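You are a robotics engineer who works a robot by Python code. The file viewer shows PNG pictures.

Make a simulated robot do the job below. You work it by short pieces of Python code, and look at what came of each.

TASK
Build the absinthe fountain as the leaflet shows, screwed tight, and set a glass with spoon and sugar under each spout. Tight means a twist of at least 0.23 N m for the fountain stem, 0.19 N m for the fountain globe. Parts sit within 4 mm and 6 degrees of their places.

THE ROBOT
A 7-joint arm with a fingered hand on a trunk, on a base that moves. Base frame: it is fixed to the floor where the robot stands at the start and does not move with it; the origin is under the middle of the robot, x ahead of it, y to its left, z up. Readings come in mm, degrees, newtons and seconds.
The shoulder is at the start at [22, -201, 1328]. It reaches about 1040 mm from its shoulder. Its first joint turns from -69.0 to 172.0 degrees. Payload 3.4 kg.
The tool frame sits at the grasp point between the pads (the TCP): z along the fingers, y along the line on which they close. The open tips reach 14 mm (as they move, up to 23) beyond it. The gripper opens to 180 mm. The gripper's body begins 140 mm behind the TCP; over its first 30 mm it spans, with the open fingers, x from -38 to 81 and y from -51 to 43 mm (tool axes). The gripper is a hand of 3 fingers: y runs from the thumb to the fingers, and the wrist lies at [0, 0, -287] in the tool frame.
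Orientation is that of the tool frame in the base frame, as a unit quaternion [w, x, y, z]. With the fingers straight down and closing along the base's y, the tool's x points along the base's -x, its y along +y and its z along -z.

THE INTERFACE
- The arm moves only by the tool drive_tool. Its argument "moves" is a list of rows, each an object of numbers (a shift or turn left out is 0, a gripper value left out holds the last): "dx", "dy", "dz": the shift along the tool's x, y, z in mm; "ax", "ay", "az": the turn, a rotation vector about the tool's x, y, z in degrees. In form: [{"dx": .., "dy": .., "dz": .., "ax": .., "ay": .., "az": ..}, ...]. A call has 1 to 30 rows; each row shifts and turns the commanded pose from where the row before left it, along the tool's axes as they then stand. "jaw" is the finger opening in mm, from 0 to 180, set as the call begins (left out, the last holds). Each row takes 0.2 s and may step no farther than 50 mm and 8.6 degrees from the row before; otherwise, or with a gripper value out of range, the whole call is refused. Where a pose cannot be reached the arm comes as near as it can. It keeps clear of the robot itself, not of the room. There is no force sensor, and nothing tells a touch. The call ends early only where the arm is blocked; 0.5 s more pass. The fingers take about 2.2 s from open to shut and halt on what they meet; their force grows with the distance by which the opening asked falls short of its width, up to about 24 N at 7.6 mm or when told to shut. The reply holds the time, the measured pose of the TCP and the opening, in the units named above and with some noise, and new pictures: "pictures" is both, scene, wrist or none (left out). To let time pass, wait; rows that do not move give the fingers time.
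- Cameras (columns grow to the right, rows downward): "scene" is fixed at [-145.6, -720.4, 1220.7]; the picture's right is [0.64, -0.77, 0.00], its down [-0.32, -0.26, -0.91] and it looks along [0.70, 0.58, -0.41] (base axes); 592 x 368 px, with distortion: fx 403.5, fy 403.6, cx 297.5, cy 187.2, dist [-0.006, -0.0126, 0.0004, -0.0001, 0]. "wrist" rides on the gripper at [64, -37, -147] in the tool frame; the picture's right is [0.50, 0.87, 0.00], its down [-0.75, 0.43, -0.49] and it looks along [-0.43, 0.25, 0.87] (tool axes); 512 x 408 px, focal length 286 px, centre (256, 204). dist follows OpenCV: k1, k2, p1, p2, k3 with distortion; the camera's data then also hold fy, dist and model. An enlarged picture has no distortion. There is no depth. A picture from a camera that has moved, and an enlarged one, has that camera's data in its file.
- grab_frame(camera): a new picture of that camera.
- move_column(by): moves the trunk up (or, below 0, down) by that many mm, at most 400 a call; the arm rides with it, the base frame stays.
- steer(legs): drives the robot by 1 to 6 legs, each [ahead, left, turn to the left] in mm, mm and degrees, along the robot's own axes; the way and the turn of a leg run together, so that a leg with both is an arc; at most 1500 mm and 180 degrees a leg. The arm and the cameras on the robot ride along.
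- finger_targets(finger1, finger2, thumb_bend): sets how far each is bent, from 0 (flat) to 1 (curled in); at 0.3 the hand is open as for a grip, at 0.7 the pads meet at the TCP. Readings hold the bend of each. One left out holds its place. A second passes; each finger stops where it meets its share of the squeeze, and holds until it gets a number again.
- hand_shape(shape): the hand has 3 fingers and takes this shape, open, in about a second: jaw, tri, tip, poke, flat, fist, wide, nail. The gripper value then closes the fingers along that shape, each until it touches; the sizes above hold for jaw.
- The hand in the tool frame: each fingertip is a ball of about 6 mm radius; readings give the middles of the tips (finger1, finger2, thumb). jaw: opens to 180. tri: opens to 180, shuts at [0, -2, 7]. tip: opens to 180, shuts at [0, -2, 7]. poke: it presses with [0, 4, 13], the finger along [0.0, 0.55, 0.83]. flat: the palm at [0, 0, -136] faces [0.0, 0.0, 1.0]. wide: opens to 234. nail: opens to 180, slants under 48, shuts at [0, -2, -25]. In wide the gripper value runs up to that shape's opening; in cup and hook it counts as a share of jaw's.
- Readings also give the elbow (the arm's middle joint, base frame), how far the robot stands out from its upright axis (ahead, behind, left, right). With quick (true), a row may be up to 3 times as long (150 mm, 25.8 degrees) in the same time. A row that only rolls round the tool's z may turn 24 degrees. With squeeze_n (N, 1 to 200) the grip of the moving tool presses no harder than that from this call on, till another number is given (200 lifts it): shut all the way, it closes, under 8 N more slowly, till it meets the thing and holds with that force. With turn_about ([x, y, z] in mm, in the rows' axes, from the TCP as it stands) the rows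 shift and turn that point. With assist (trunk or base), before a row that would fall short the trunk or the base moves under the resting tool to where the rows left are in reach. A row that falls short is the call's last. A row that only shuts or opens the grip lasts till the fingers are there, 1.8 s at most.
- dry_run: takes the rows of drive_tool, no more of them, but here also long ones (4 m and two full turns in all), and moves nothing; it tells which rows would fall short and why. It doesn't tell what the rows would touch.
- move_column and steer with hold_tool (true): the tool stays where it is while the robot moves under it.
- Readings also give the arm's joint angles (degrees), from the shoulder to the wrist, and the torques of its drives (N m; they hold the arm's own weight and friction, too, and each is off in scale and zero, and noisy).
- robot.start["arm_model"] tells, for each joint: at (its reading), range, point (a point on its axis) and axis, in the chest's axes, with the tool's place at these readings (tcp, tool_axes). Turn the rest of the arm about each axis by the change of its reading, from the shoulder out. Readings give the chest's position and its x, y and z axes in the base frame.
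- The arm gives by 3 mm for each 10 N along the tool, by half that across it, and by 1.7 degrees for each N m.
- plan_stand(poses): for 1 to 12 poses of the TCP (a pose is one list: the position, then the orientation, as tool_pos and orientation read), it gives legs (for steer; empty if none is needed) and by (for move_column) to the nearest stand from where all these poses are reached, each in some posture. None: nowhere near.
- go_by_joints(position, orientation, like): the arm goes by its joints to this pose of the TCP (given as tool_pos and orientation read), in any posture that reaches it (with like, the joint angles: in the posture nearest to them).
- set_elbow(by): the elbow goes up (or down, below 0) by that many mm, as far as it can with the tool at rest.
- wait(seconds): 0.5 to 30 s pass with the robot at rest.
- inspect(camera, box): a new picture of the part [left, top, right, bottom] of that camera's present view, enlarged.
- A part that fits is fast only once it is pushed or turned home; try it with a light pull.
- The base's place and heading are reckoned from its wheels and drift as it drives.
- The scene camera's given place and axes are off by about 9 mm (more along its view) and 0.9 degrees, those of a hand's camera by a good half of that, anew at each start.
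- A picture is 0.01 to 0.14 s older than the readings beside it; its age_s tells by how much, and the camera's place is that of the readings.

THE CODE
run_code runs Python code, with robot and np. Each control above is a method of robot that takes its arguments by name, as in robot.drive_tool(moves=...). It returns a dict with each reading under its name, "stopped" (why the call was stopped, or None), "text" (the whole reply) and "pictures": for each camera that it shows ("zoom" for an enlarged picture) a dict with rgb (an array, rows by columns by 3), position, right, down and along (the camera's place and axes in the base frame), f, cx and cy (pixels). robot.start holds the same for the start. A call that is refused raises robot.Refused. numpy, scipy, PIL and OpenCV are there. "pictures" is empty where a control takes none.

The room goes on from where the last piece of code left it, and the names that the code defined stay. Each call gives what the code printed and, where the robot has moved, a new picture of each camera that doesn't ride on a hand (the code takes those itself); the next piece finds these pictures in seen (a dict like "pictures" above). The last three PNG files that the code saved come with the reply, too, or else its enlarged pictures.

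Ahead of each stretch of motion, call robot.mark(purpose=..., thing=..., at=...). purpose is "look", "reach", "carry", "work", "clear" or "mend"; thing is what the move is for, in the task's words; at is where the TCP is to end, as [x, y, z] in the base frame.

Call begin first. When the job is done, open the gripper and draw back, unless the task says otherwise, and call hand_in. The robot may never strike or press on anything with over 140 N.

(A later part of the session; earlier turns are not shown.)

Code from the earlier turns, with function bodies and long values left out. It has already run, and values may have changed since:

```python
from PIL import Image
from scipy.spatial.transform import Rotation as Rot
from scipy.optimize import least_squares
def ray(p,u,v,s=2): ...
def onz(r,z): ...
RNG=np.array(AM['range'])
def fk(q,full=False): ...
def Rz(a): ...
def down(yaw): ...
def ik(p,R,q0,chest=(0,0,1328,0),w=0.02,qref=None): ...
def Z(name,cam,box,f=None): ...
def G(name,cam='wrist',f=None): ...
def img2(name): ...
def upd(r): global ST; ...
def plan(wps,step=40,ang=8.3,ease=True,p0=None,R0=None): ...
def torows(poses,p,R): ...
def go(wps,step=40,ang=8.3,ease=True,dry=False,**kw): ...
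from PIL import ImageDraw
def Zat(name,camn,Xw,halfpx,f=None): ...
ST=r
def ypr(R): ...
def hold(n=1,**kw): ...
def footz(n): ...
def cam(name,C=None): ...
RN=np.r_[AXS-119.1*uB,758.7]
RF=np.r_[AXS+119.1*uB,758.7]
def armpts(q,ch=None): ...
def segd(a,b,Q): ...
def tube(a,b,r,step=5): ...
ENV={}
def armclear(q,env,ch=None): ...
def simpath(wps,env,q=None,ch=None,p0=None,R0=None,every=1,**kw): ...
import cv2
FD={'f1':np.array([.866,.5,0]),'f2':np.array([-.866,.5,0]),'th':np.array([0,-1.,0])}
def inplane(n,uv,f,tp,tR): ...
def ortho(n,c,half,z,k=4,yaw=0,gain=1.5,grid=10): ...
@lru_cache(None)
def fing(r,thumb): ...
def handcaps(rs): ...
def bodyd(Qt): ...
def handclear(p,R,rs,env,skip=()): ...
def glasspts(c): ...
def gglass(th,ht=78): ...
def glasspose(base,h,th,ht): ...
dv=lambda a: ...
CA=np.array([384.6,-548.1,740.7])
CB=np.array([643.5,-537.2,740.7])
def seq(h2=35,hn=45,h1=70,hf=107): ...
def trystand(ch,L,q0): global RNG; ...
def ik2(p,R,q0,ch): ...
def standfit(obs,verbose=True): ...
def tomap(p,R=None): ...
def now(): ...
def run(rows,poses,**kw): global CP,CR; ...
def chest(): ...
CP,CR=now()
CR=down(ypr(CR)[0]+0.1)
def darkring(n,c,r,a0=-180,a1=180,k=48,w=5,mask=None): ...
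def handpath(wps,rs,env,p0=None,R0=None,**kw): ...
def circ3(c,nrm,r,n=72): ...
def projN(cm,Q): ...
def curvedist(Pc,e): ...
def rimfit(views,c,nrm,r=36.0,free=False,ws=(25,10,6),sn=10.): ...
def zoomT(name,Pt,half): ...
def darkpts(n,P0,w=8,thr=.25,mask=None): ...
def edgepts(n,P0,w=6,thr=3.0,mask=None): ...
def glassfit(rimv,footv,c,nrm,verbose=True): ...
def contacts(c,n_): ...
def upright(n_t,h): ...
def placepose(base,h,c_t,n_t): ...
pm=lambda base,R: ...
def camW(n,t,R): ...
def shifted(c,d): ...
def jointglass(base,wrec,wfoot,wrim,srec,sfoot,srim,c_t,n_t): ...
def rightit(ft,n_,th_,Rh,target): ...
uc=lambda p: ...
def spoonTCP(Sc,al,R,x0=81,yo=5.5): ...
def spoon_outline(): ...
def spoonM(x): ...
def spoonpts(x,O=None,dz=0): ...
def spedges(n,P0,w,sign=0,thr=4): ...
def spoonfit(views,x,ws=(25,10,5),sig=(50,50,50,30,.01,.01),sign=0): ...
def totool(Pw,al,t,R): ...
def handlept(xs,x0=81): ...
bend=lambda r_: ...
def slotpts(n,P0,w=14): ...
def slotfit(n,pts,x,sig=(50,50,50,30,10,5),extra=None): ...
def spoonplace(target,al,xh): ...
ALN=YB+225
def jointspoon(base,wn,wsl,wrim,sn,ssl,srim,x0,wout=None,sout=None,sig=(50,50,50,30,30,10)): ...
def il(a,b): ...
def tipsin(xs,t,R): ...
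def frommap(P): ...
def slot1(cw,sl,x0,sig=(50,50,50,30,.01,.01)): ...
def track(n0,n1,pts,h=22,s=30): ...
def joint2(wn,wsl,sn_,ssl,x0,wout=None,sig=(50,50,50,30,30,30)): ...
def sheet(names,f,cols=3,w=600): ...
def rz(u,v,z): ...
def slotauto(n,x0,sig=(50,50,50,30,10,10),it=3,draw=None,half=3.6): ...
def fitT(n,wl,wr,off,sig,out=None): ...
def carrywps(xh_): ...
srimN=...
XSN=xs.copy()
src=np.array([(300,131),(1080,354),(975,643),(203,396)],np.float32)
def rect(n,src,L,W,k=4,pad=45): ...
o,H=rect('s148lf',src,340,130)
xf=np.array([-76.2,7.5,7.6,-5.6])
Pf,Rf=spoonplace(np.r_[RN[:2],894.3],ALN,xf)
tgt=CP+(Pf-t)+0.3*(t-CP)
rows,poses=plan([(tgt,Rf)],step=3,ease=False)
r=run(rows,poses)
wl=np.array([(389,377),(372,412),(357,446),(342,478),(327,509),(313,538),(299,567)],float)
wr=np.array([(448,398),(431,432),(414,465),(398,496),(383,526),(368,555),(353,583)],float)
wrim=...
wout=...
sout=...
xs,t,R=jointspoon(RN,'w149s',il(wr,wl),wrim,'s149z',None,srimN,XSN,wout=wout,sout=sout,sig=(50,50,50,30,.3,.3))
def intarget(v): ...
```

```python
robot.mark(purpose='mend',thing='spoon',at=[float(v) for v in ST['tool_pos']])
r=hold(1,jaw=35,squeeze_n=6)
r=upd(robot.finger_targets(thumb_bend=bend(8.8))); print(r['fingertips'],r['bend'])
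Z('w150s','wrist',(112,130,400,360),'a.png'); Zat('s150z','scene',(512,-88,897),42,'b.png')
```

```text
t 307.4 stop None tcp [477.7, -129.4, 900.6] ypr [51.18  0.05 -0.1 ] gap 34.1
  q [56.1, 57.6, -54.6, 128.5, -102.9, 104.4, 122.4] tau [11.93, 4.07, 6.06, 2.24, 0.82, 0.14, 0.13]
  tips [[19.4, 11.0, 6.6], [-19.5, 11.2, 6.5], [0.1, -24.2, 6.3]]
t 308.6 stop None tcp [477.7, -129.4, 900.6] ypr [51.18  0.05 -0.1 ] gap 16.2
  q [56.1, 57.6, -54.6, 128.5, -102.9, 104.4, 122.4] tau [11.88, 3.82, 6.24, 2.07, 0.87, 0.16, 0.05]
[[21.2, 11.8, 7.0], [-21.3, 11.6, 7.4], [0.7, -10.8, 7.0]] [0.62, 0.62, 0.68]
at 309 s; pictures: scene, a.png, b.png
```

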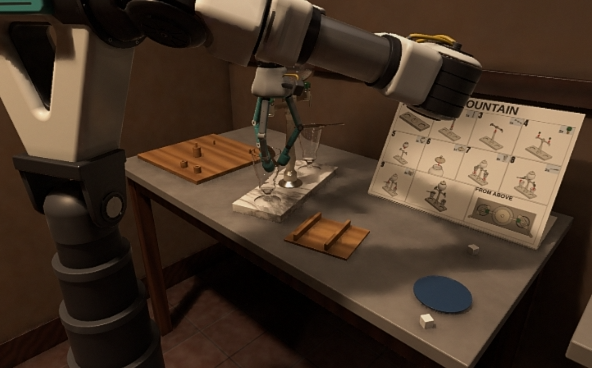

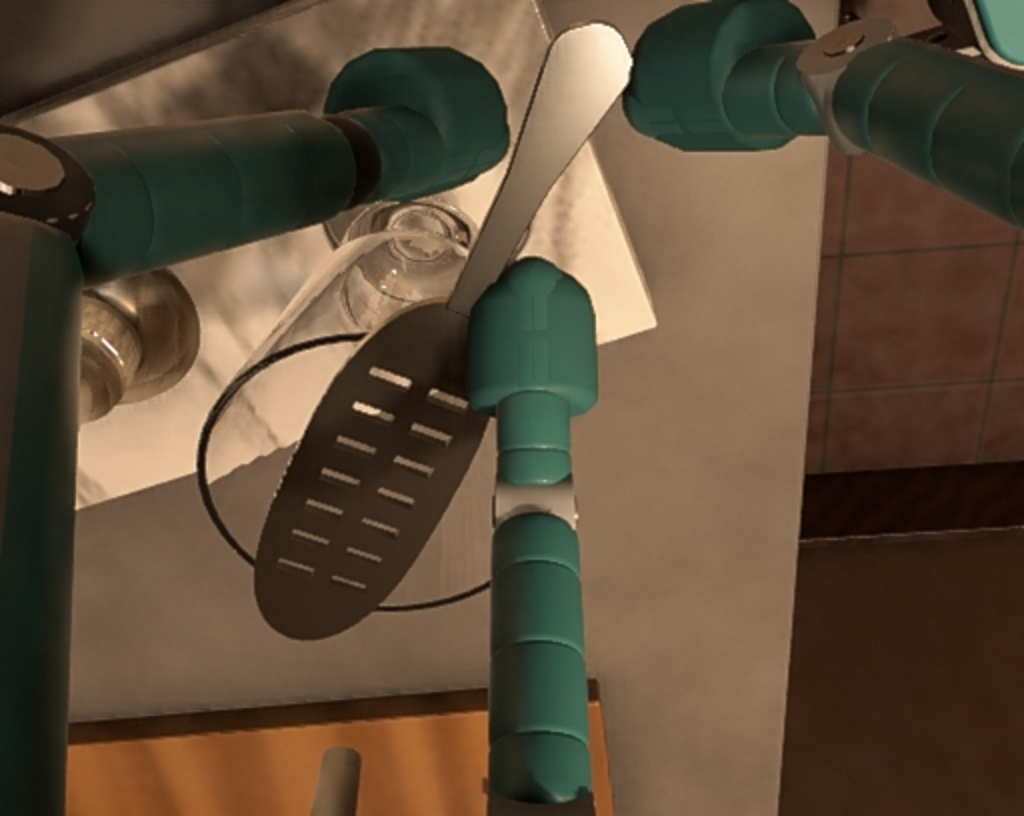

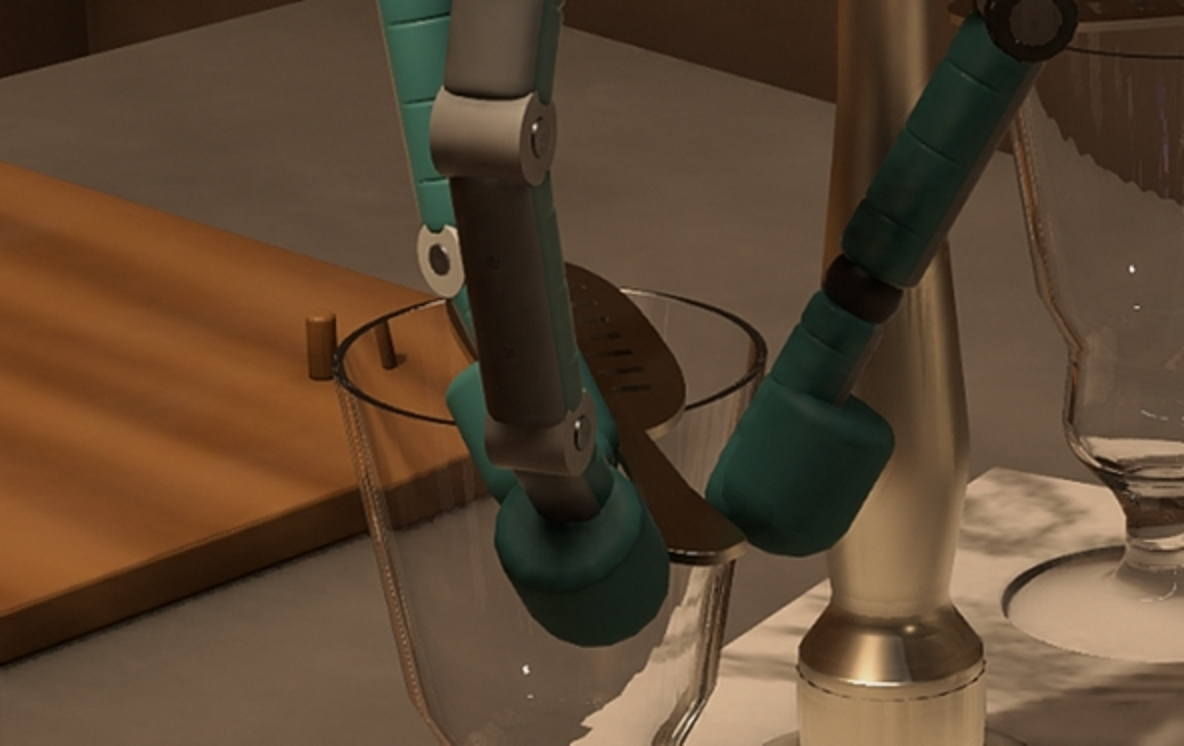

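```python
wl=np.array([(390,377),(373,412),(357,446),(341,478),(325,509),(311,538),(296,567)],float)
wr=np.array([(449,400),(431,434),(414,466),(397,497),(380,527),(365,555),(350,583)],float)
wout=np.array([(414,308),(385,327),(355,358),(328,395),(287,472),(262,540),(255,585),(263,617),(289,637),(319,638),(355,621),(392,590),(427,543),(460,485),(450,297),(474,242),(499,187),(526,122),(549,53),(568,29),(598,22),(622,38),(631,66),(604,116),(564,171),(523,233)],float)
sout=np.array([(568,263),(592,273),(620,293),(649,322),(673,357),(685,388),(677,410),(650,431),(695,487),(744,530),(736,545),(704,553)],float)
xs,t,R=jointspoon(RN,'w150s',il(wr,wl),wrim,'s150z',None,srimN,xs,wout=wout,sout=sout,sig=(50,50,50,30,.3,.3))
tipsin(xs,t,R); print(t,Pf,CP,(xs[:3]-np.r_[RN[:2],894.5])@Rz(ALN))
Z('w150h','wrist',(215,120,311,215),'b.png')
```

```text
spoon-glass [ 1.92 -1.52 -0.52] ypr [235.78  -0.5    0.78] hand [ 2.  -2.3  1.2] scene [0.2 0.4 0.5] med 0.45
  tip 0 [21.2, 11.8, 7.0] in spoon [ 97.8 -13.3   0.1]
  tip 1 [-21.3, 11.6, 7.4] in spoon [55.4 -9.6 -0. ]
  tip 2 [0.7, -10.8, 7.0] in spoon [79.2 10.9 -0. ]
[ 483.11 -131.89  901.77] [ 482.66 -130.06  901.9 ] [ 481.52 -128.29  901.58] [ 0.22  2.44 -0.52]
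at 309 s; pictures: b.png
```

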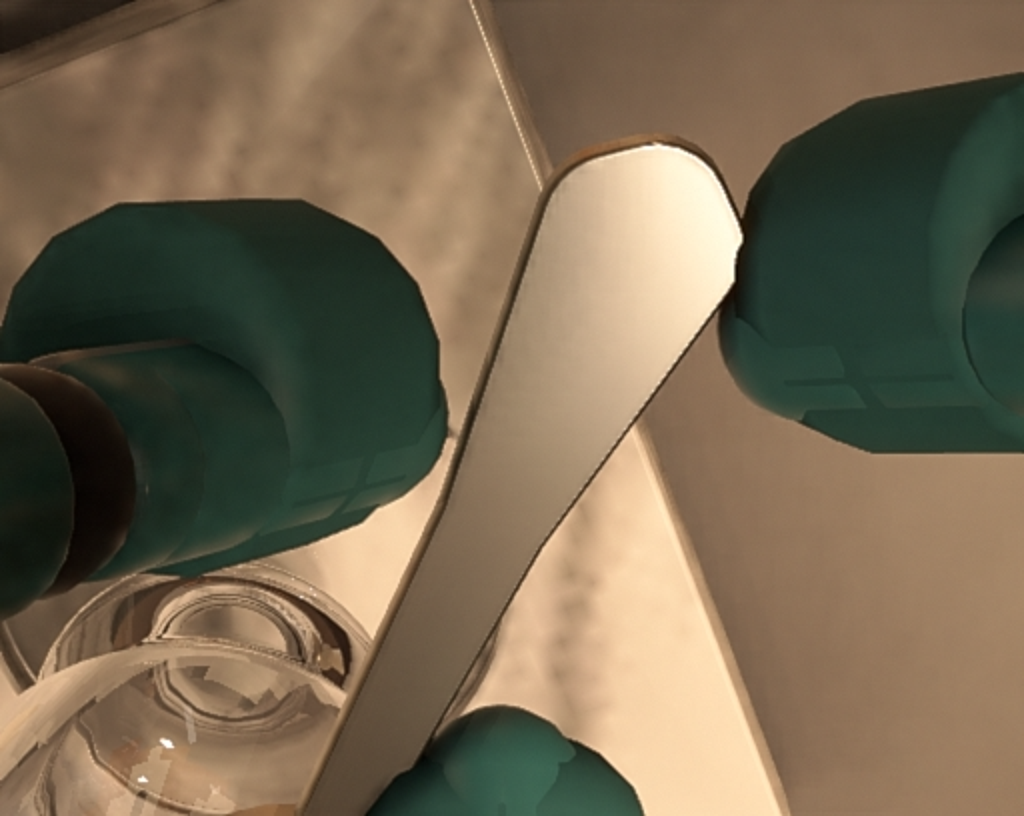

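```python
d=Rz(ALN)@np.array([-0.2,-1.7,0.1]); pb=now()[0]
robot.mark(purpose='mend',thing='spoon',at=frommap(pb+d))
rows,poses=plan([(CP+d,Rz(0.9)@CR)],step=1.0,ease=False)
r=run(rows,poses); print((now()[0]-pb)@Rz(ALN),r['fingertips'])
Z('w151s','wrist',(112,130,400,360),'a.png'); Zat('s151z','scene',(512,-88,897),42,'b.png')
```

```text
t 309.3 stop None tcp [478.2, -127.9, 901.3] ypr [51.95  0.1   0.05] gap 16.3
  q [56.2, 57.3, -54.6, 128.6, -102.8, 104.6, 122.2] tau [12.22, 3.9, 6.12, 2.19, 0.9, 0.26, 0.01]
  err [ 1.41 -0.94 -0.38] [-0.05  0.1  -0.25] rows 2 elbow [472.1, -471.0, 1109.6]
[-1.53 -0.4   0.7 ] [[21.2, 11.8, 7.0], [-21.3, 11.6, 7.4], [0.7, -10.8, 7.0]]
at 309 s; pictures: scene, a.png, b.png
```

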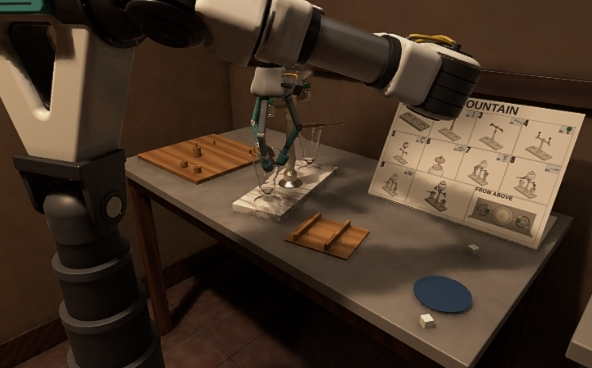

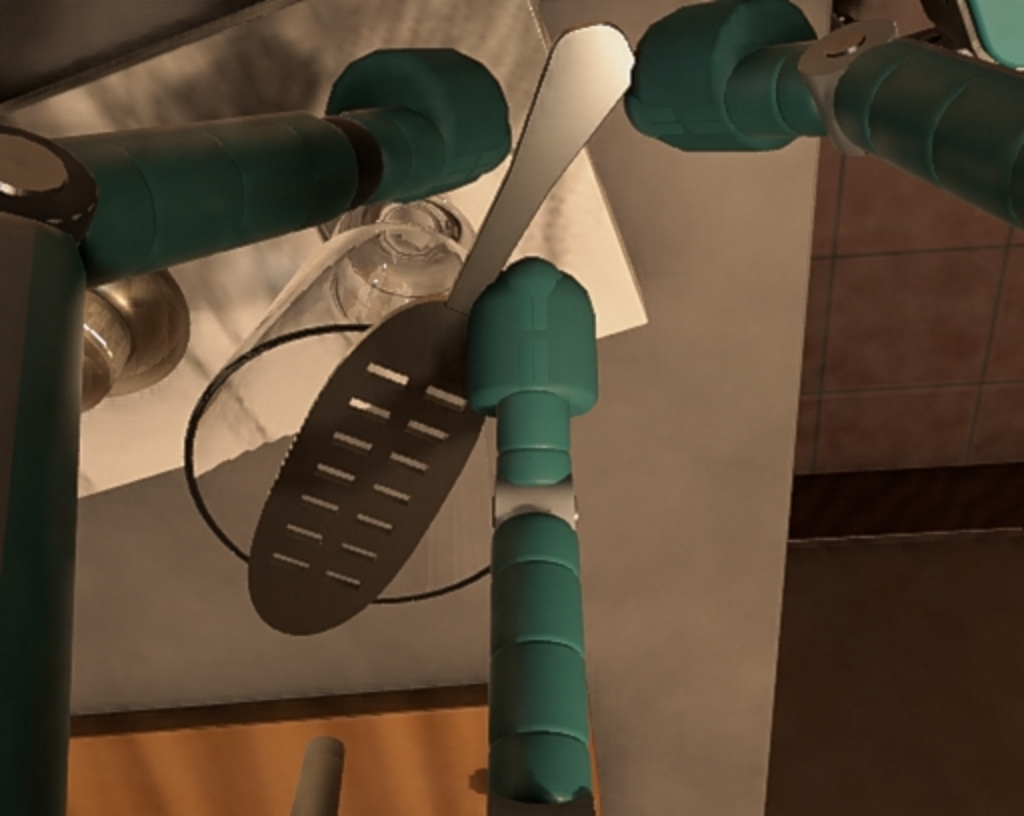

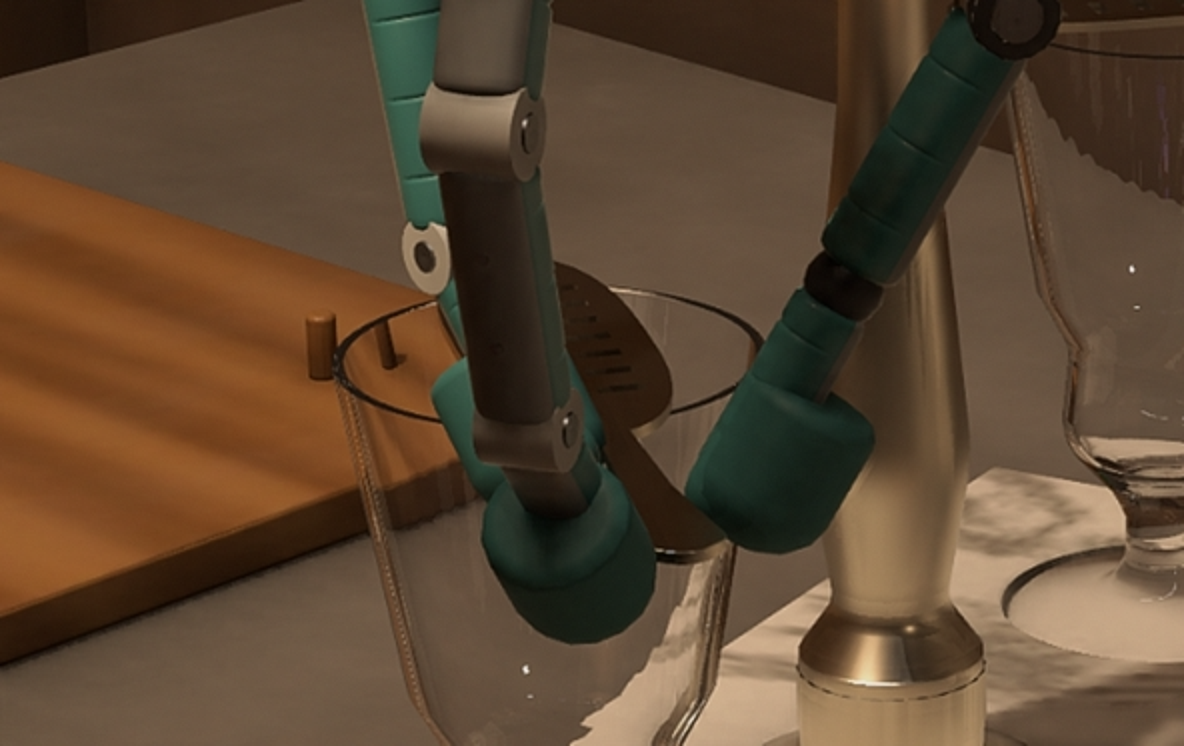

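```python
wl=np.array([(388,374),(370,409),(353,442),(336,474),(320,504),(305,534),(291,562)],float)
wr=np.array([(446,397),(428,430),(410,463),(392,494),(375,523),(359,552),(343,580)],float)
wrim=np.array([(368,328),(330,329),(290,337),(250,356),(220,382),(198,415),(188,455),(193,492),(213,527),(246,559),(374,601),(415,597),(455,586),(488,571)],float)
wout=np.array([(414,306),(384,325),(353,355),(326,392),(283,468),(256,536),(249,580),(257,612),(283,632),(313,633),(349,617),(386,586),(422,540),(456,483),(450,296),(474,242),(499,187),(528,122),(551,55),(570,31),(600,24),(625,41),(634,69),(606,118),(565,172),(523,233)],float)
sout=np.array([(556,262),(582,272),(609,292),(637,321),(661,356),(672,387),(664,409),(633,430),(678,487),(727,530),(719,545),(687,553)],float)
xs,t,R=jointspoon(RN,'w151s',il(wr,wl),wrim,'s151z',None,srimN,xs,wout=wout,sout=sout,sig=(50,50,50,30,.3,.3))
tipsin(xs,t,R); print(t,Pf,CP,(xs[:3]-np.r_[RN[:2],894.5])@Rz(ALN))
print(CA,CB)
Zat('s151a','scene',np.r_[CA[:2],750],14); Zat('s151b','scene',np.r_[CB[:2],750],12)
Image.fromarray(np.clip(np.asarray(img2('s151a'))*1.2,0,255).astype(np.uint8)).save('a.png')
Image.fromarray(np.clip(np.asarray(img2('s151b'))*1.8,0,255).astype(np.uint8)).save('b.png')
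```

```text
spoon-glass [ 0.32  0.1  -0.41] ypr [235.48  -0.48   0.76] hand [-0.1 -2.1  1.1] scene [0.3 0.7 0.5] med 0.54
  tip 0 [21.2, 11.8, 7.0] in spoon [ 98.  -12.5   0.7]
  tip 1 [-21.3, 11.6, 7.4] in spoon [55.6 -9.6  0.5]
  tip 2 [0.7, -10.8, 7.0] in spoon [79.  11.3  0.5]
[ 481.54 -130.2   902.39] [ 482.66 -130.06  901.9 ] [ 480.21 -127.19  901.68] [-0.26  0.21 -0.41]
[ 384.6 -548.1  740.7] [ 643.5 -537.2  740.7]
at 309 s; pictures: a.png, b.png
```

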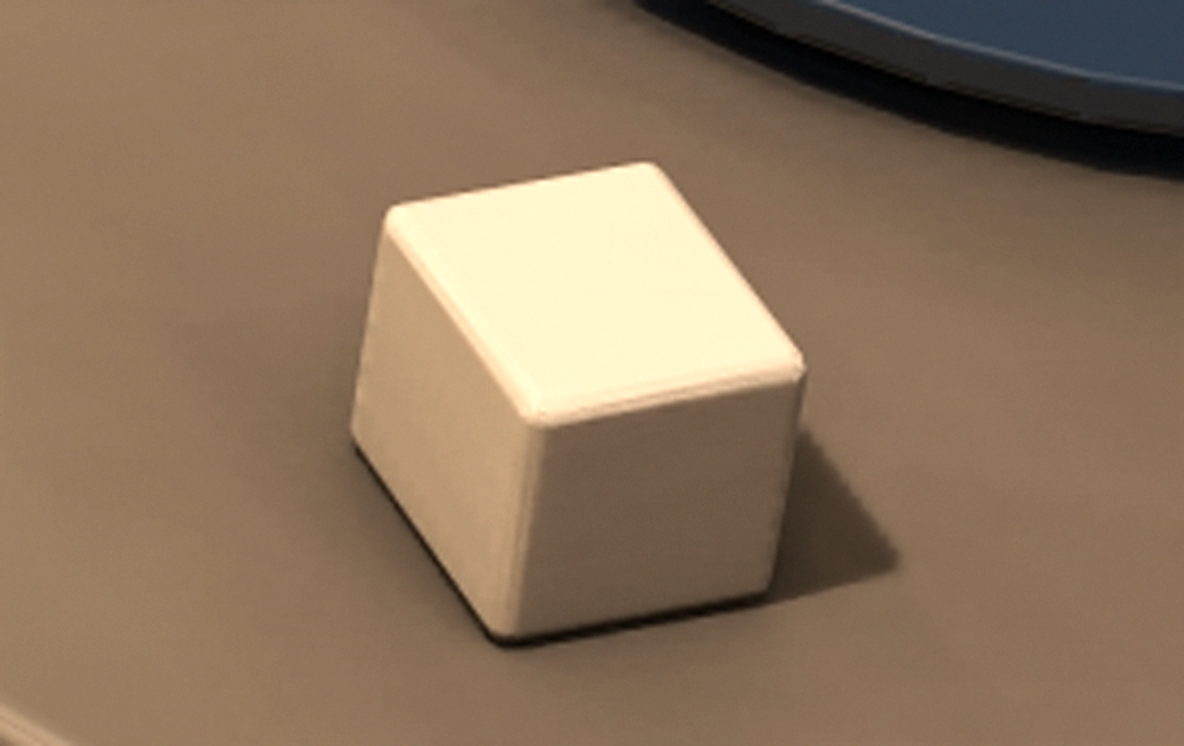

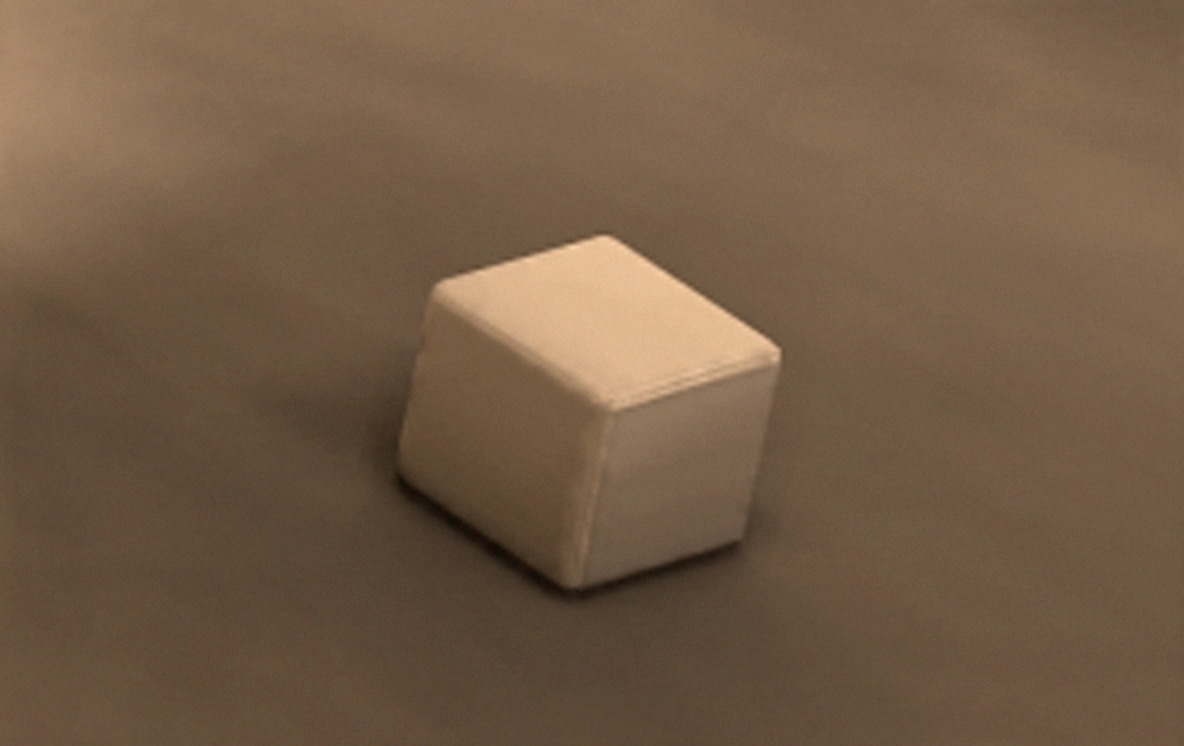

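```python
XSN=xs.copy()
CUB=np.array([(-1,-1,0),(1,-1,0),(1,1,0),(-1,1,0),(-1,-1,1),(1,-1,1),(1,1,1),(-1,1,1)],float)
def cubepts(x,dim=(16,16,16)): return (CUB*[dim[0]/2,dim[1]/2,dim[2]])@Rot.from_euler('ZYX',x[3:6],degrees=True).as_matrix().T+x[:3]
def cubefit0(n,pts,c,yaw):
    cm=cam(n);pts=np.array(pts,float)
    def f(y):
        P=projN(cm,cubepts(np.r_[y[:2],740.7,y[2],0,0],y[3:6]));i=np.argmin(np.linalg.norm(pts[:,None]-P[None],axis=2),1);return (P[i]-pts).ravel()
    top=np.mean([onz(ray(cm,*p),756.7) for p in pts[:4]],0)
    s=least_squares(f,np.r_[top[:2],yaw,16,16,16]);print(s.x.round(2),np.abs(s.fun).mean().round(1));return s.x
ca=cubefit0('s151a',[(383,205),(655,157),(810,367),(535,427),(350,443),(500,646),(773,600)],CA,53)
cb=cubefit0('s151b',[(430,283),(606,231),(785,352),(607,413),(396,479),(573,596),(744,545)],CB,62)
print({k:(v.min(0).round(0),v.max(0).round(0)) for k,v in ENV.items()})
```

```text
[ 383.61 -548.18   52.77   15.47   15.34   15.23] 2.7
[ 642.6  -537.37   63.08   15.54   15.2    14.91] 2.5
{'globe': (array([ 580., -103., 1000.]), array([ 702.,   19., 1150.])), 'stem': (array([608., -75., 762.]), array([ 674.,   -9., 1000.])), 'armN': (array([521., -73., 952.]), array([ 625.,  -38., 1024.])), 'armF': (array([657., -46., 952.]), array([ 762.,  -11., 1024.])), 'lid': (array([ 598.,  -85., 1150.]), array([ 684.,    1., 1193.])), 'leaflet': (array([ 740., -646.,  745.]), array([ 902., -221., 1003.])), 'G1': (array([721., -55., 759.]), array([795.,  19., 892.])), 'G2': (array([ 488., -103.,  759.]), array([562., -29., 892.]))}
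at 309 s; pictures: none, as the robot has not moved
```

```python
CA=np.array([383.6,-548.2,740.7]);CB=np.array([642.6,-537.4,740.7]);YA=52.8;YBc=63.1
Zat('s151c','scene',(450,-545,745),52,'a.png')
print(ST['joints allow a turn about the tool\'s z of'],RNG)
ch=chest()
def cubeTCP(c,yaw,h=19.5,s=1.8):
    R=down(yaw);return np.array(c,float)+[0,0,h]-R@np.array([.866*s,.5*s,0]),R
for nm,c,yaw in(('near',np.r_[RN[:2],894.5],41.7),('far',np.r_[RF[:2],894.5],221.7)):
    P,R_=cubeTCP(c,yaw); print(nm,P.round(1))
    for rs in (16,21): print('  hand',rs,handclear(P,R_,rs,ENV), {k:handclear(P,R_,rs,{k:ENV[k]})[:2] for k in('globe','armN','armF','lid','stem')})
for nm,c,yaw in(('CA',CA,-7.2),('CA',CA,82.8),('CA',CA,172.8),('CB',CB,93.1),('CB',CB,183.1),('CB',CB,3.1)):
    P,R_=cubeTCP(c,yaw); print(nm,yaw)
    q=simpath([(CP+[0,0,20],CR),(P+[0,0,40],R_)],ENV,every=100)
```

```text
[50.0, -290.0] [[ -66.  170.]
 [ -23.  147.]
 [-147.  147.]
 [   2.  144.]
 [-164.  164.]
 [-115.  115.]
 [-172.  172.]]
near [526.4 -65.7 914. ]
  hand 16 (np.float64(11.0), 'body', 'globe') {'globe': (np.float64(11.0), 'body'), 'armN': (np.float64(18.6), 'f2p'), 'armF': (np.float64(105.1), 'body'), 'lid': (np.float64(36.7), 'body'), 'stem': (np.float64(73.0), 'body')}
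  hand 21 (np.float64(11.0), 'body', 'globe') {'globe': (np.float64(11.0), 'body'), 'armN': (np.float64(19.6), 'f2p'), 'armF': (np.float64(105.1), 'body'), 'lid': (np.float64(36.7), 'body'), 'stem': (np.float64(73.0), 'body')}
far [756.2 -18.1 914. ]
  hand 16 (np.float64(11.0), 'body', 'globe') {'globe': (np.float64(11.0), 'body'), 'armN': (np.float64(105.1), 'body'), 'armF': (np.float64(18.6), 'f2p'), 'lid': (np.float64(36.7), 'body'), 'stem': (np.float64(73.0), 'body')}
  hand 21 (np.float64(11.0), 'body', 'globe') {'globe': (np.float64(11.0), 'body'), 'armN': (np.float64(105.1), 'body'), 'armF': (np.float64(19.6), 'f2p'), 'lid': (np.float64(36.7), 'body'), 'stem': (np.float64(73.0), 'body')}
CA -7.2
   0 [ 480. -127.  917.] [  55.   59.  -54.  129. -101.  104.  122.] elbow [ 471. -476. 1112.] e 0.0 (79, 'wrist', 'globe')
   19 [ 385. -549.  800.] [ 44. 124. -99. 116. -83.  37. 103.] elbow [ 179. -604. 1372.] e 0.0 (389, 'upper', 'armN')
  min (79, 'wrist', 'globe', 0)
CA 82.8
   0 [ 480. -127.  917.] [  55.   59.  -54.  129. -101.  104.  122.] elbow [ 471. -476. 1112.] e 0.0 (79, 'wrist', 'globe')
   19 [ 385. -547.  800.] [ 45. 124. -99. 116. -84.  38.  14.] elbow [ 177. -605. 1370.] e 0.0 (389, 'upper', 'armN')
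  min (79, 'wrist', 'globe', 0)
CA 172.8
   0 [ 480. -127.  920.] [  55.   59.  -54.  129. -100.  104.  122.] elbow [ 472. -475. 1113.] e 0.0 (80, 'wrist', 'globe')
   19 [ 382. -547.  800.] [  46.  125. -100.  116.  -85.   38.  -76.] elbow [ 173. -605. 1369.] e 0.0 (389, 'upper', 'armN')
  min (80, 'wrist', 'globe', 0)
CB 93.1
   0 [ 480. -127.  917.] [  55.   59.  -54.  129. -101.  104.  122.] elbow [ 471. -476. 1112.] e 0.0 (79, 'wrist', 'globe')
   19 [ 643. -536.  800.] [ 39.  94. -67.  81. -81.  63.   3.] elbow [ 330. -603. 1239.] e 0.0 (176, 'wrist', 'leaflet')
  min (79, 'wrist', 'globe', 0)
CB 183.1
   0 [ 480. -127.  921.] [  55.   59.  -54.  129. -100.  104.  122.] elbow [ 472. -475. 1113.] e 0.0 (80, 'wrist', 'globe')
   19 [ 641. -537.  800.] [ 41.  95. -69.  82. -81.  63. -87.] elbow [ 328. -603. 1240.] e 0.0 (178, 'wrist', 'leaflet')
  min (80, 'wrist', 'globe', 0)
CB 3.1
   0 [ 480. -127.  917.] [  55.   59.  -54.  129. -101.  104.  122.] elbow [ 471. -476. 1112.] e 0.0 (79, 'wrist', 'globe')
   19 [ 644. -538.  800.] [ 37.  94. -65.  81. -81.  63.  92.] elbow [ 331. -602. 1239.] e 0.0 (175, 'wrist', 'leaflet')
  min (79, 'wrist', 'globe', 0)
at 309 s; pictures: a.png
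```

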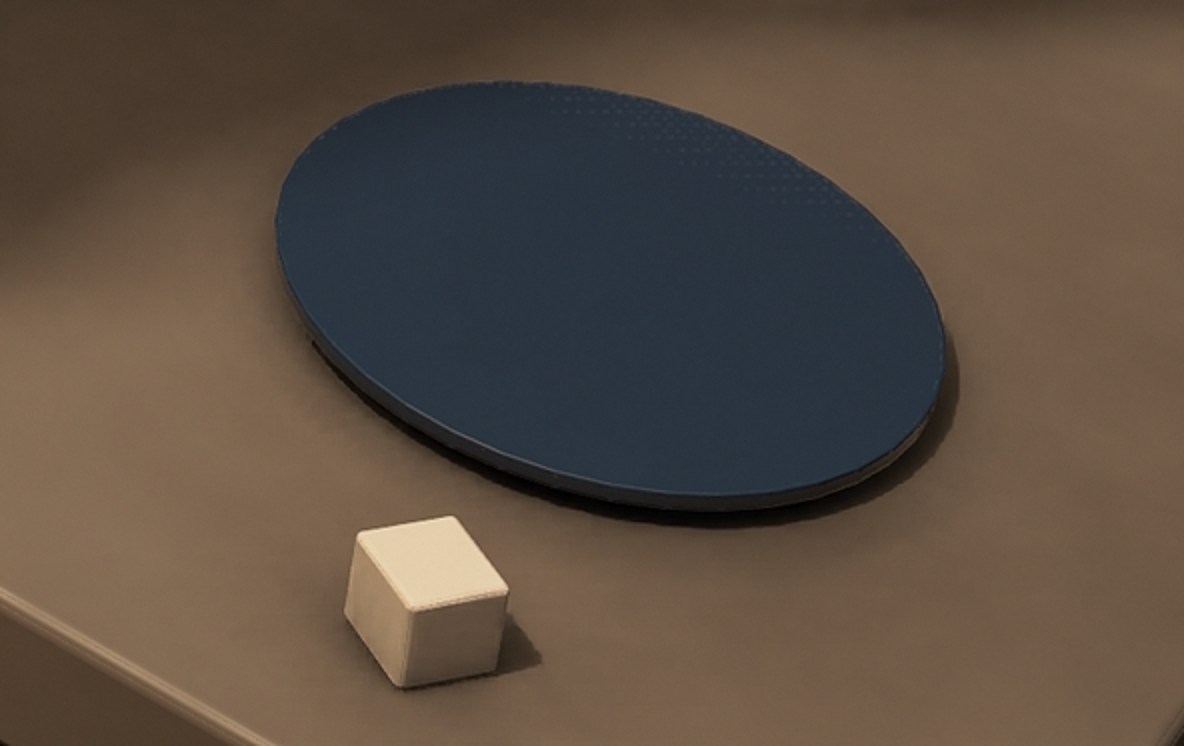

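```python
cs=cam('s151c');Pc=np.array([onz(ray(cs,*p),744.7) for p in [(275,225),(290,165),(350,112),(500,81),(650,100),(800,160),(900,245),(945,340),(925,415),(860,470),(750,493),(620,485),(500,455),(400,400),(320,330)]])
s=least_squares(lambda y:np.linalg.norm(Pc[:,:2]-y[:2],axis=1)-y[2],[470,-545,50]);COAST=s.x;print('coaster',COAST.round(1),np.linalg.norm(COAST[:2]-CA[:2])-COAST[2],np.degrees(np.arctan2(*(COAST[:2]-CA[:2])[::-1])))
F1=np.array([.866,.5,0])
def cubeR(yaw,lean=3):
    # the wrist leans toward finger1's side
    return down(yaw)@Rot.from_rotvec(np.radians(lean)*np.cross([0,0,-1],F1)).as_matrix()
def cubeTCP(c,yaw,h=20.0,s=1.8,lean=3):
    R=cubeR(yaw,lean); ballc=np.array(c,float)+[0,0,h-7]
    return ballc-R@(np.array([0,0,7])+s*F1),R
P,R_=cubeTCP(np.r_[RN[:2],894.5],41.7); print(P,(P+R_@[0,0,-287]).round(1),[(P+R_@(16*FD[f]+[0,0,7])).round(1) for f in('f1','f2','th')])
print(handclear(P,R_,16,ENV),{k:handclear(P,R_,16,{k:ENV[k]})[:2] for k in('globe','armN','lid')})
uB3=dv(11.7)
def place_wps(side):
    c=np.r_[(RN if side=='N' else RF)[:2],894.5];yaw=41.7 if side=='N' else 221.7;out=-uB3 if side=='N' else uB3
    P,R_=cubeTCP(c,yaw);return P,R_,out
for side,cube,ypick in(('N',CA,-7.2),('F',CB,183.1)):
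    P,R_,out=place_wps(side);Pp,Rp=cubeTCP(cube,ypick)
    q0,_=ik(Pp,Rp,np.array([44,124,-99,116,-83,37,103.]) if side=='N' else np.array([41,95,-69,82,-81,63,-87.]),ch)
    if side=='N': wps=[(Pp+[0,0,35],Rp),(np.array([400,-330,895.]),cubeR(22)),(P+out*85+[10,-50,16],cubeR(39)),(P+out*62+[0,0,12],R_),(P+[0,0,9],R_),(P,R_)]
    else: wps=[(Pp+[0,0,35],Rp),(np.array([690,-350,900.]),cubeR(195)),(np.array([775,-160,950.]),cubeR(210)),(P+out*70+[0,-35,20],cubeR(220)),(P+out*58+[0,0,13],R_),(P+[0,0,9],R_),(P,R_)]
    print(side); simpath(wps,ENV,q=q0,p0=Pp,R0=Rp,every=2); handpath(wps,16,ENV,p0=Pp,R0=Rp)
```

```text
coaster [ 474.2 -538.9   49.9] 41.17205201691323 5.887037824783094
[526.08 -65.76 914.58] [ 511.4  -68.8 1201.2] [array([510.8, -68.9, 906.8]), array([531.4, -50.5, 908. ]), array([537.1, -77.6, 908. ])]
(np.float64(18.7), 'body', 'globe') {'globe': (np.float64(18.7), 'body'), 'armN': (np.float64(19.4), 'f2p'), 'lid': (np.float64(53.6), 'body')}
N
   0 [ 385. -549.  782.] [  44.  123. -101.  117.  -91.   33.  111.] elbow [ 187. -607. 1364.] e 0.0 (389, 'upper', 'armN')
   2 [ 386. -525.  831.] [ 44. 129. -94. 123. -89.  38. 104.] elbow [ 163. -595. 1393.] e 0.0 (389, 'upper', 'armN')
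   4 [ 390. -449.  864.] [ 43. 128. -84. 134. -94.  46. 111.] elbow [ 171. -593. 1397.] e 0.0 (365, 'wrist', 'armN')
   6 [ 397. -359.  888.] [ 43. 119. -70. 143. -98.  58. 122.] elbow [ 218. -607. 1361.] e 0.2 (290, 'wrist', 'armN')
   7 [ 401. -321.  897.] [ 22. 117. -49. 143. -94.  55. 126.] elbow [ 280. -587. 1384.] e 10.0 (257, 'wrist', 'armN')
   8 [ 408. -285.  907.] [  2. 118. -27. 143. -91.  53. 131.] elbow [ 334. -559. 1400.] e 13.1 (225, 'wrist', 'armN')
   9 [ 418. -249.  915.] [-13. 119.  -7. 143. -90.  55. 136.] elbow [ 377. -535. 1400.] e 9.7 (197, 'wrist', 'armN')
   10 [ 429. -212.  923.] [-24. 125.   7. 143. -88.  52. 141.] elbow [ 415. -492. 1420.] e 0.6 (176, 'wrist', 'armN')
   12 [ 451. -139.  931.] [-36. 138.  23. 137. -81.  47. 141.] elbow [ 467. -404. 1443.] e 0.0 (124, 'wrist', 'globe')
   14 [476. -74. 926.] [-45. 146.  32. 128. -77.  47. 140.] elbow [ 501. -342. 1433.] e 0.0 (79, 'wrist', 'globe')
   16 [526. -66. 915.] [-49. 145.  32. 120. -74.  48. 132.] elbow [ 512. -342. 1413.] e 0.0 (27, 'wrist', 'globe')
  min (27, 'wrist', 'globe', 16)
  hand min (np.float64(18.4), 'thm', 'armN') 15 17 last (np.float64(18.7), 'body', 'globe')
F
   0 [ 641. -537.  782.] [ 40.  91. -69.  77. -80.  65. -90.] elbow [ 340. -598. 1223.] e 0.0 (159, 'wrist', 'leaflet')
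   2 [ 647. -511.  835.] [ 44.  93. -65.  82. -83.  72. -88.] elbow [ 335. -601. 1234.] e 0.0 (179, 'wrist', 'leaflet')
   4 [ 666. -433.  872.] [ 50.  87. -60.  87. -89.  83. -81.] elbow [ 362. -588. 1212.] e 0.0 (180, 'wrist', 'leaflet')
   6 [ 690. -350.  900.] [ 57.  77. -57.  88. -94.  92. -76.] elbow [ 408. -556. 1181.] e 0.0 (174, 'wrist', 'leaflet')
   8 [ 717. -282.  925.] [ 64.  67. -57.  84. -98.  99. -76.] elbow [ 456. -511. 1162.] e 0.0 (149, 'wrist', 'globe')
   10 [ 751. -213.  944.] [  70.   56.  -59.   77. -102.  103.  -79.] elbow [ 503. -451. 1156.] e 0.0 (105, 'wrist', 'globe')
   12 [ 784. -142.  949.] [  75.   45.  -61.   66. -105.  104.  -84.] elbow [ 539. -382. 1156.] e 0.0 (80, 'wrist', 'globe')
   14 [819. -70. 940.] [  78.   32.  -63.   50. -109.  102.  -93.] elbow [ 562. -298. 1163.] e 0.0 (83, 'fore2', 'lid')
   16 [807.  -7. 927.] [  79.   25.  -64.   47. -110.  100.  -93.] elbow [ 565. -252. 1158.] e 0.0 (39, 'fore2', 'lid')
   18 [757. -18. 915.] [  74.   32.  -64.   64. -108.  101.  -84.] elbow [ 556. -299. 1136.] e 0.0 (16, 'wrist', 'globe')
  min (16, 'wrist', 'globe', 18)
  hand min (np.float64(18.7), 'body', 'globe') 18 19 last (np.float64(18.7), 'body', 'globe')
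at 309 s; pictures: none, as the robot has not moved
```

```python
Z('s152arm','scene',(200,0,500,150)); cs=cam('s152arm')
Pa=armpts(np.array(ST['joint angles']),ch); print(np.round(Pa,0))
mk=[]
for a,b,r_ in((Pa[3],Pa[4],48),(Pa[4],Pa[5],42),(Pa[5],Pa[6],52)):
    for s_ in np.linspace(0,1,3):
        c=a+(b-a)*s_; mk.append(projN(cs,circ3(c,c-cs['position'],r_,60)))
im=img2('s152arm').convert('RGB');d=ImageDraw.Draw(im)
for m in mk:
    for x,y in m: d.ellipse([x-1,y-1,x+1,y+1],fill=(255,0,0))
im.save('a.png')
P,R_,out=place_wps('F')
EV={k:ENV[k] for k in('globe','lid','armF')}
def details(q,ch_):
    Pq=armpts(q,ch_);return {c:round(min(segd(a,b,Q).min() for Q in EV.values())) for c,(a,b) in dict(fore1=(Pq[3],Pq[4]),fore2=(Pq[4],Pq[5]),wr=(Pq[5],Pq[6])).items()},Pq[3].round(0)
for dz in (0,100,200):
    ch_=(ch[0],ch[1],ch[2]+dz,ch[3])
    for q3 in (-85,-75,-64,-50,-35,-20):
        def f(q):
            Rc=Rz(ch_[3]);pc=Rc.T@(P-np.array(ch_[:3]));t_,Rr=fk(q);return np.r_[t_-pc,Rot.from_matrix(Rr@(Rc.T@R_).T).as_rotvec()*300,(q[2]-q3)]
        s=least_squares(f,np.array([74,32,-64,64,-108,101,-84.]));print(dz,q3,s.x.round(0),round(np.linalg.norm(s.fun),1),details(s.x,ch_))
```

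```text
[[ 160. -174. 1231.]
 [ 186. -244. 1231.]
 [ 267. -318. 1195.]
 [ 478. -467. 1111.]
 [ 520. -359. 1132.]
 [ 478. -119. 1191.]
 [ 478. -119. 1136.]]
0 -85 [ 84.  34. -85.  63. -93.  92. -82.] 0.0 ({'fore1': 160, 'fore2': 66, 'wr': 68}, array([ 564., -307., 1187.]))
0 -75 [  79.   34.  -75.   64. -100.   96.  -83.] 0.0 ({'fore1': 151, 'fore2': 63, 'wr': 68}, array([ 561., -305., 1163.]))
0 -64 [  74.   32.  -64.   64. -108.  101.  -84.] 0.0 ({'fore1': 141, 'fore2': 59, 'wr': 68}, array([ 556., -300., 1137.]))
0 -50 [  68.   29.  -50.   65. -119.  108.  -86.] 0.0 ({'fore1': 126, 'fore2': 55, 'wr': 68}, array([ 548., -287., 1103.]))
0 -35 [  61.   24.  -35.   66. -132.  115.  -91.] 0.0 ({'fore1': 108, 'fore2': 42, 'wr': 68}, array([ 535., -267., 1069.]))
0 -20 [  56.   18.  -20.   69. -148.  122.  -98.] 0.0 ({'fore1': 89, 'fore2': 25, 'wr': 68}, array([ 519., -236., 1037.]))
100 -85 [ 76.  32. -85.  60. -97.  84. -84.] 0.0 ({'fore1': 174, 'fore2': 85, 'wr': 82}, array([ 560., -298., 1255.]))
100 -75 [  71.   32.  -75.   60. -104.   89.  -85.] 0.0 ({'fore1': 166, 'fore2': 81, 'wr': 82}, array([ 555., -297., 1232.]))
100 -64 [  66.   31.  -64.   60. -112.   93.  -86.] 0.0 ({'fore1': 156, 'fore2': 75, 'wr': 82}, array([ 547., -294., 1207.]))
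100 -50 [  60.   28.  -50.   61. -123.   99.  -89.] 0.0 ({'fore1': 141, 'fore2': 66, 'wr': 82}, array([ 536., -284., 1176.]))
100 -35 [  54.   23.  -35.   63. -136.  106.  -94.] 0.0 ({'fore1': 119, 'fore2': 53, 'wr': 82}, array([ 521., -265., 1143.]))
100 -20 [  49.   17.  -20.   65. -151.  112. -100.] 0.0 ({'fore1': 95, 'fore2': 37, 'wr': 82}, array([ 503., -237., 1113.]))
200 -85 [  68.   28.  -85.   51. -100.   76.  -89.] 0.0 ({'fore1': 181, 'fore2': 89, 'wr': 82}, array([ 549., -274., 1306.]))
200 -75 [  64.   28.  -75.   51. -107.   80.  -89.] 0.0 ({'fore1': 172, 'fore2': 85, 'wr': 82}, array([ 542., -275., 1287.]))
200 -64 [  60.   27.  -64.   52. -116.   84.  -91.] 0.0 ({'fore1': 162, 'fore2': 79, 'wr': 82}, array([ 533., -273., 1266.]))
200 -50 [  54.   24.  -50.   53. -127.   89.  -93.] 0.0 ({'fore1': 147, 'fore2': 71, 'wr': 82}, array([ 519., -266., 1240.]))
200 -35 [  49.   20.  -35.   54. -140.   95.  -98.] 0.0 ({'fore1': 130, 'fore2': 59, 'wr': 82}, array([ 502., -253., 1212.]))
200 -20 [  44.   15.  -20.   57. -154.  100. -103.] 0.0 ({'fore1': 113, 'fore2': 45, 'wr': 82}, array([ 483., -230., 1187.]))
at 309 s; pictures: a.png
```

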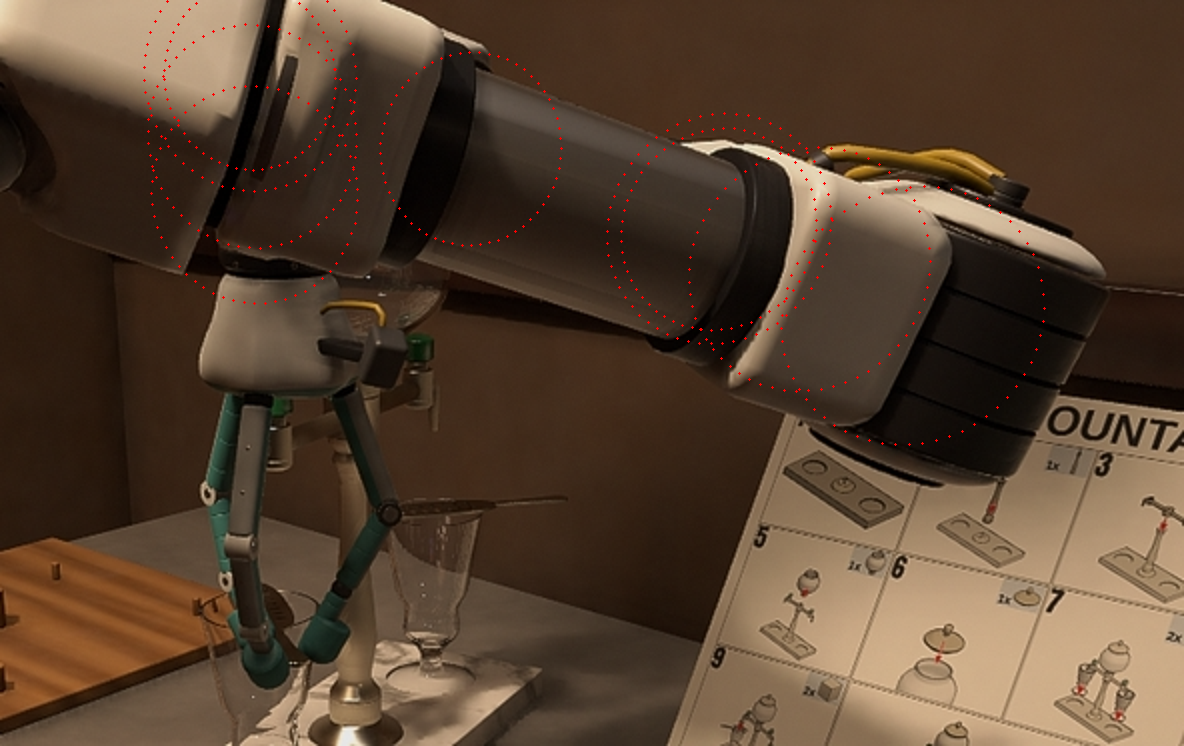

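```python
Pp,Rp=cubeTCP(CA,82.8); print(Pp,ypr(Rp))
poses0=[(CP,CR),(CP+[0,0,3],CR),(CP+[0,0,16],CR)]
P1=CP+[0,0,16]
wps=[(P1+[-4,-30,12],Rz(3)@CR),(np.array([470,-320,900.]),cubeR(66,1.5)),(np.array([405,-510,825.]),cubeR(80)),(Pp+[0,0,30],Rp)]
simpath(wps,ENV,p0=P1,R0=CR,every=2)
rows,poses=plan(wps,p0=P1,R0=CR); dr=robot.dry_run(moves=torows(poses0,CP,CR)+rows); print(dr['text'][:150])
assert dr['text'].startswith('every row')
robot.mark(purpose='clear',thing='spoon',at=frommap(P1))
r=run(torows(poses0,CP,CR),poses0,jaw=40,squeeze_n=8)
Z('w153s','wrist',(112,110,400,340))
robot.mark(purpose='reach',thing='sugar cube',at=frommap(Pp))
r=go(wps,jaw=30); print(r['fingertips'])
G('w154full'); Z('w154c','wrist',(206,110,306,190),'a.png'); Zat('s154n','scene',(512,-88,897),42,'b.png')
```

```text
[ 384.47 -547.06  760.78] [82.83 -2.6  -1.5 ]
   0 [ 478. -145.  927.] [ 55.  62. -53. 130. -98. 103. 118.] elbow [ 461. -494. 1125.] e 0.0 (92, 'wrist', 'globe')
   2 [ 474. -221.  923.] [ 50.  81. -52. 134. -95.  92. 102.] elbow [ 389. -570. 1188.] e 0.0 (144, 'wrist', 'globe')
   4 [ 471. -298.  906.] [ 47. 100. -58. 134. -93.  76.  82.] elbow [ 307. -609. 1270.] e 0.0 (205, 'wrist', 'globe')
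   6 [ 461. -371.  886.] [ 46. 113. -69. 131. -91.  62.  62.] elbow [ 242. -614. 1328.] e 0.0 (274, 'wrist', 'globe')
   8 [ 436. -443.  860.] [ 47. 122. -82. 127. -88.  51.  41.] elbow [ 194. -608. 1361.] e 0.0 (351, 'wrist', 'globe')
   10 [ 406. -507.  827.] [ 49. 126. -95. 120. -85.  42.  21.] elbow [ 164. -605. 1367.] e 0.0 (389, 'upper', 'armN')
   12 [ 384. -547.  791.] [  51.  125. -105.  115.  -82.   37.    9.] elbow [ 158. -609. 1355.] e 0.0 (389, 'upper', 'armN')
  min (92, 'wrist', 'globe', 0)
every row is in reach
fingertips at the last pose, as now bent (base frame): [[368.0, -567.0, 782.0], [373.0, -525.0, 784.0], [393.0, -549.0, 784.0]]
t 310.8 stop None tcp [477.5, -128.0, 917.9] ypr [51.95  0.1   0.05] gap 38.9
  q [59.2, 57.5, -55.4, 128.8, -100.3, 105.2, 123.1] tau [12.29, 3.23, 5.96, 1.73, 0.89, 0.29, 0.12]
  err [ 0.71 -1.04  0.22] [-0.05  0.1  -0.25] rows 3 elbow [477.8, -469.9, 1119.9]
t 314.0 stop None tcp [379.6, -547.4, 790.8] ypr [82.82 -2.7  -1.62] gap 30.8
  q [51.1, 125.6, -103.0, 116.6, -83.9, 35.4, 11.6] tau [-3.33, 8.75, 4.77, 0.19, 0.41, 0.05, 0.08]
  err [-2.93 -0.21  0.02] [ 0.09 -0.13 -0.22] rows 13 elbow [151.2, -615.0, 1359.1]
[[17.6, 11.2, 6.6], [-17.7, 10.7, 8.2], [-0.5, -22.2, 6.4]]
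at 314 s; pictures: scene, a.png, b.png
```

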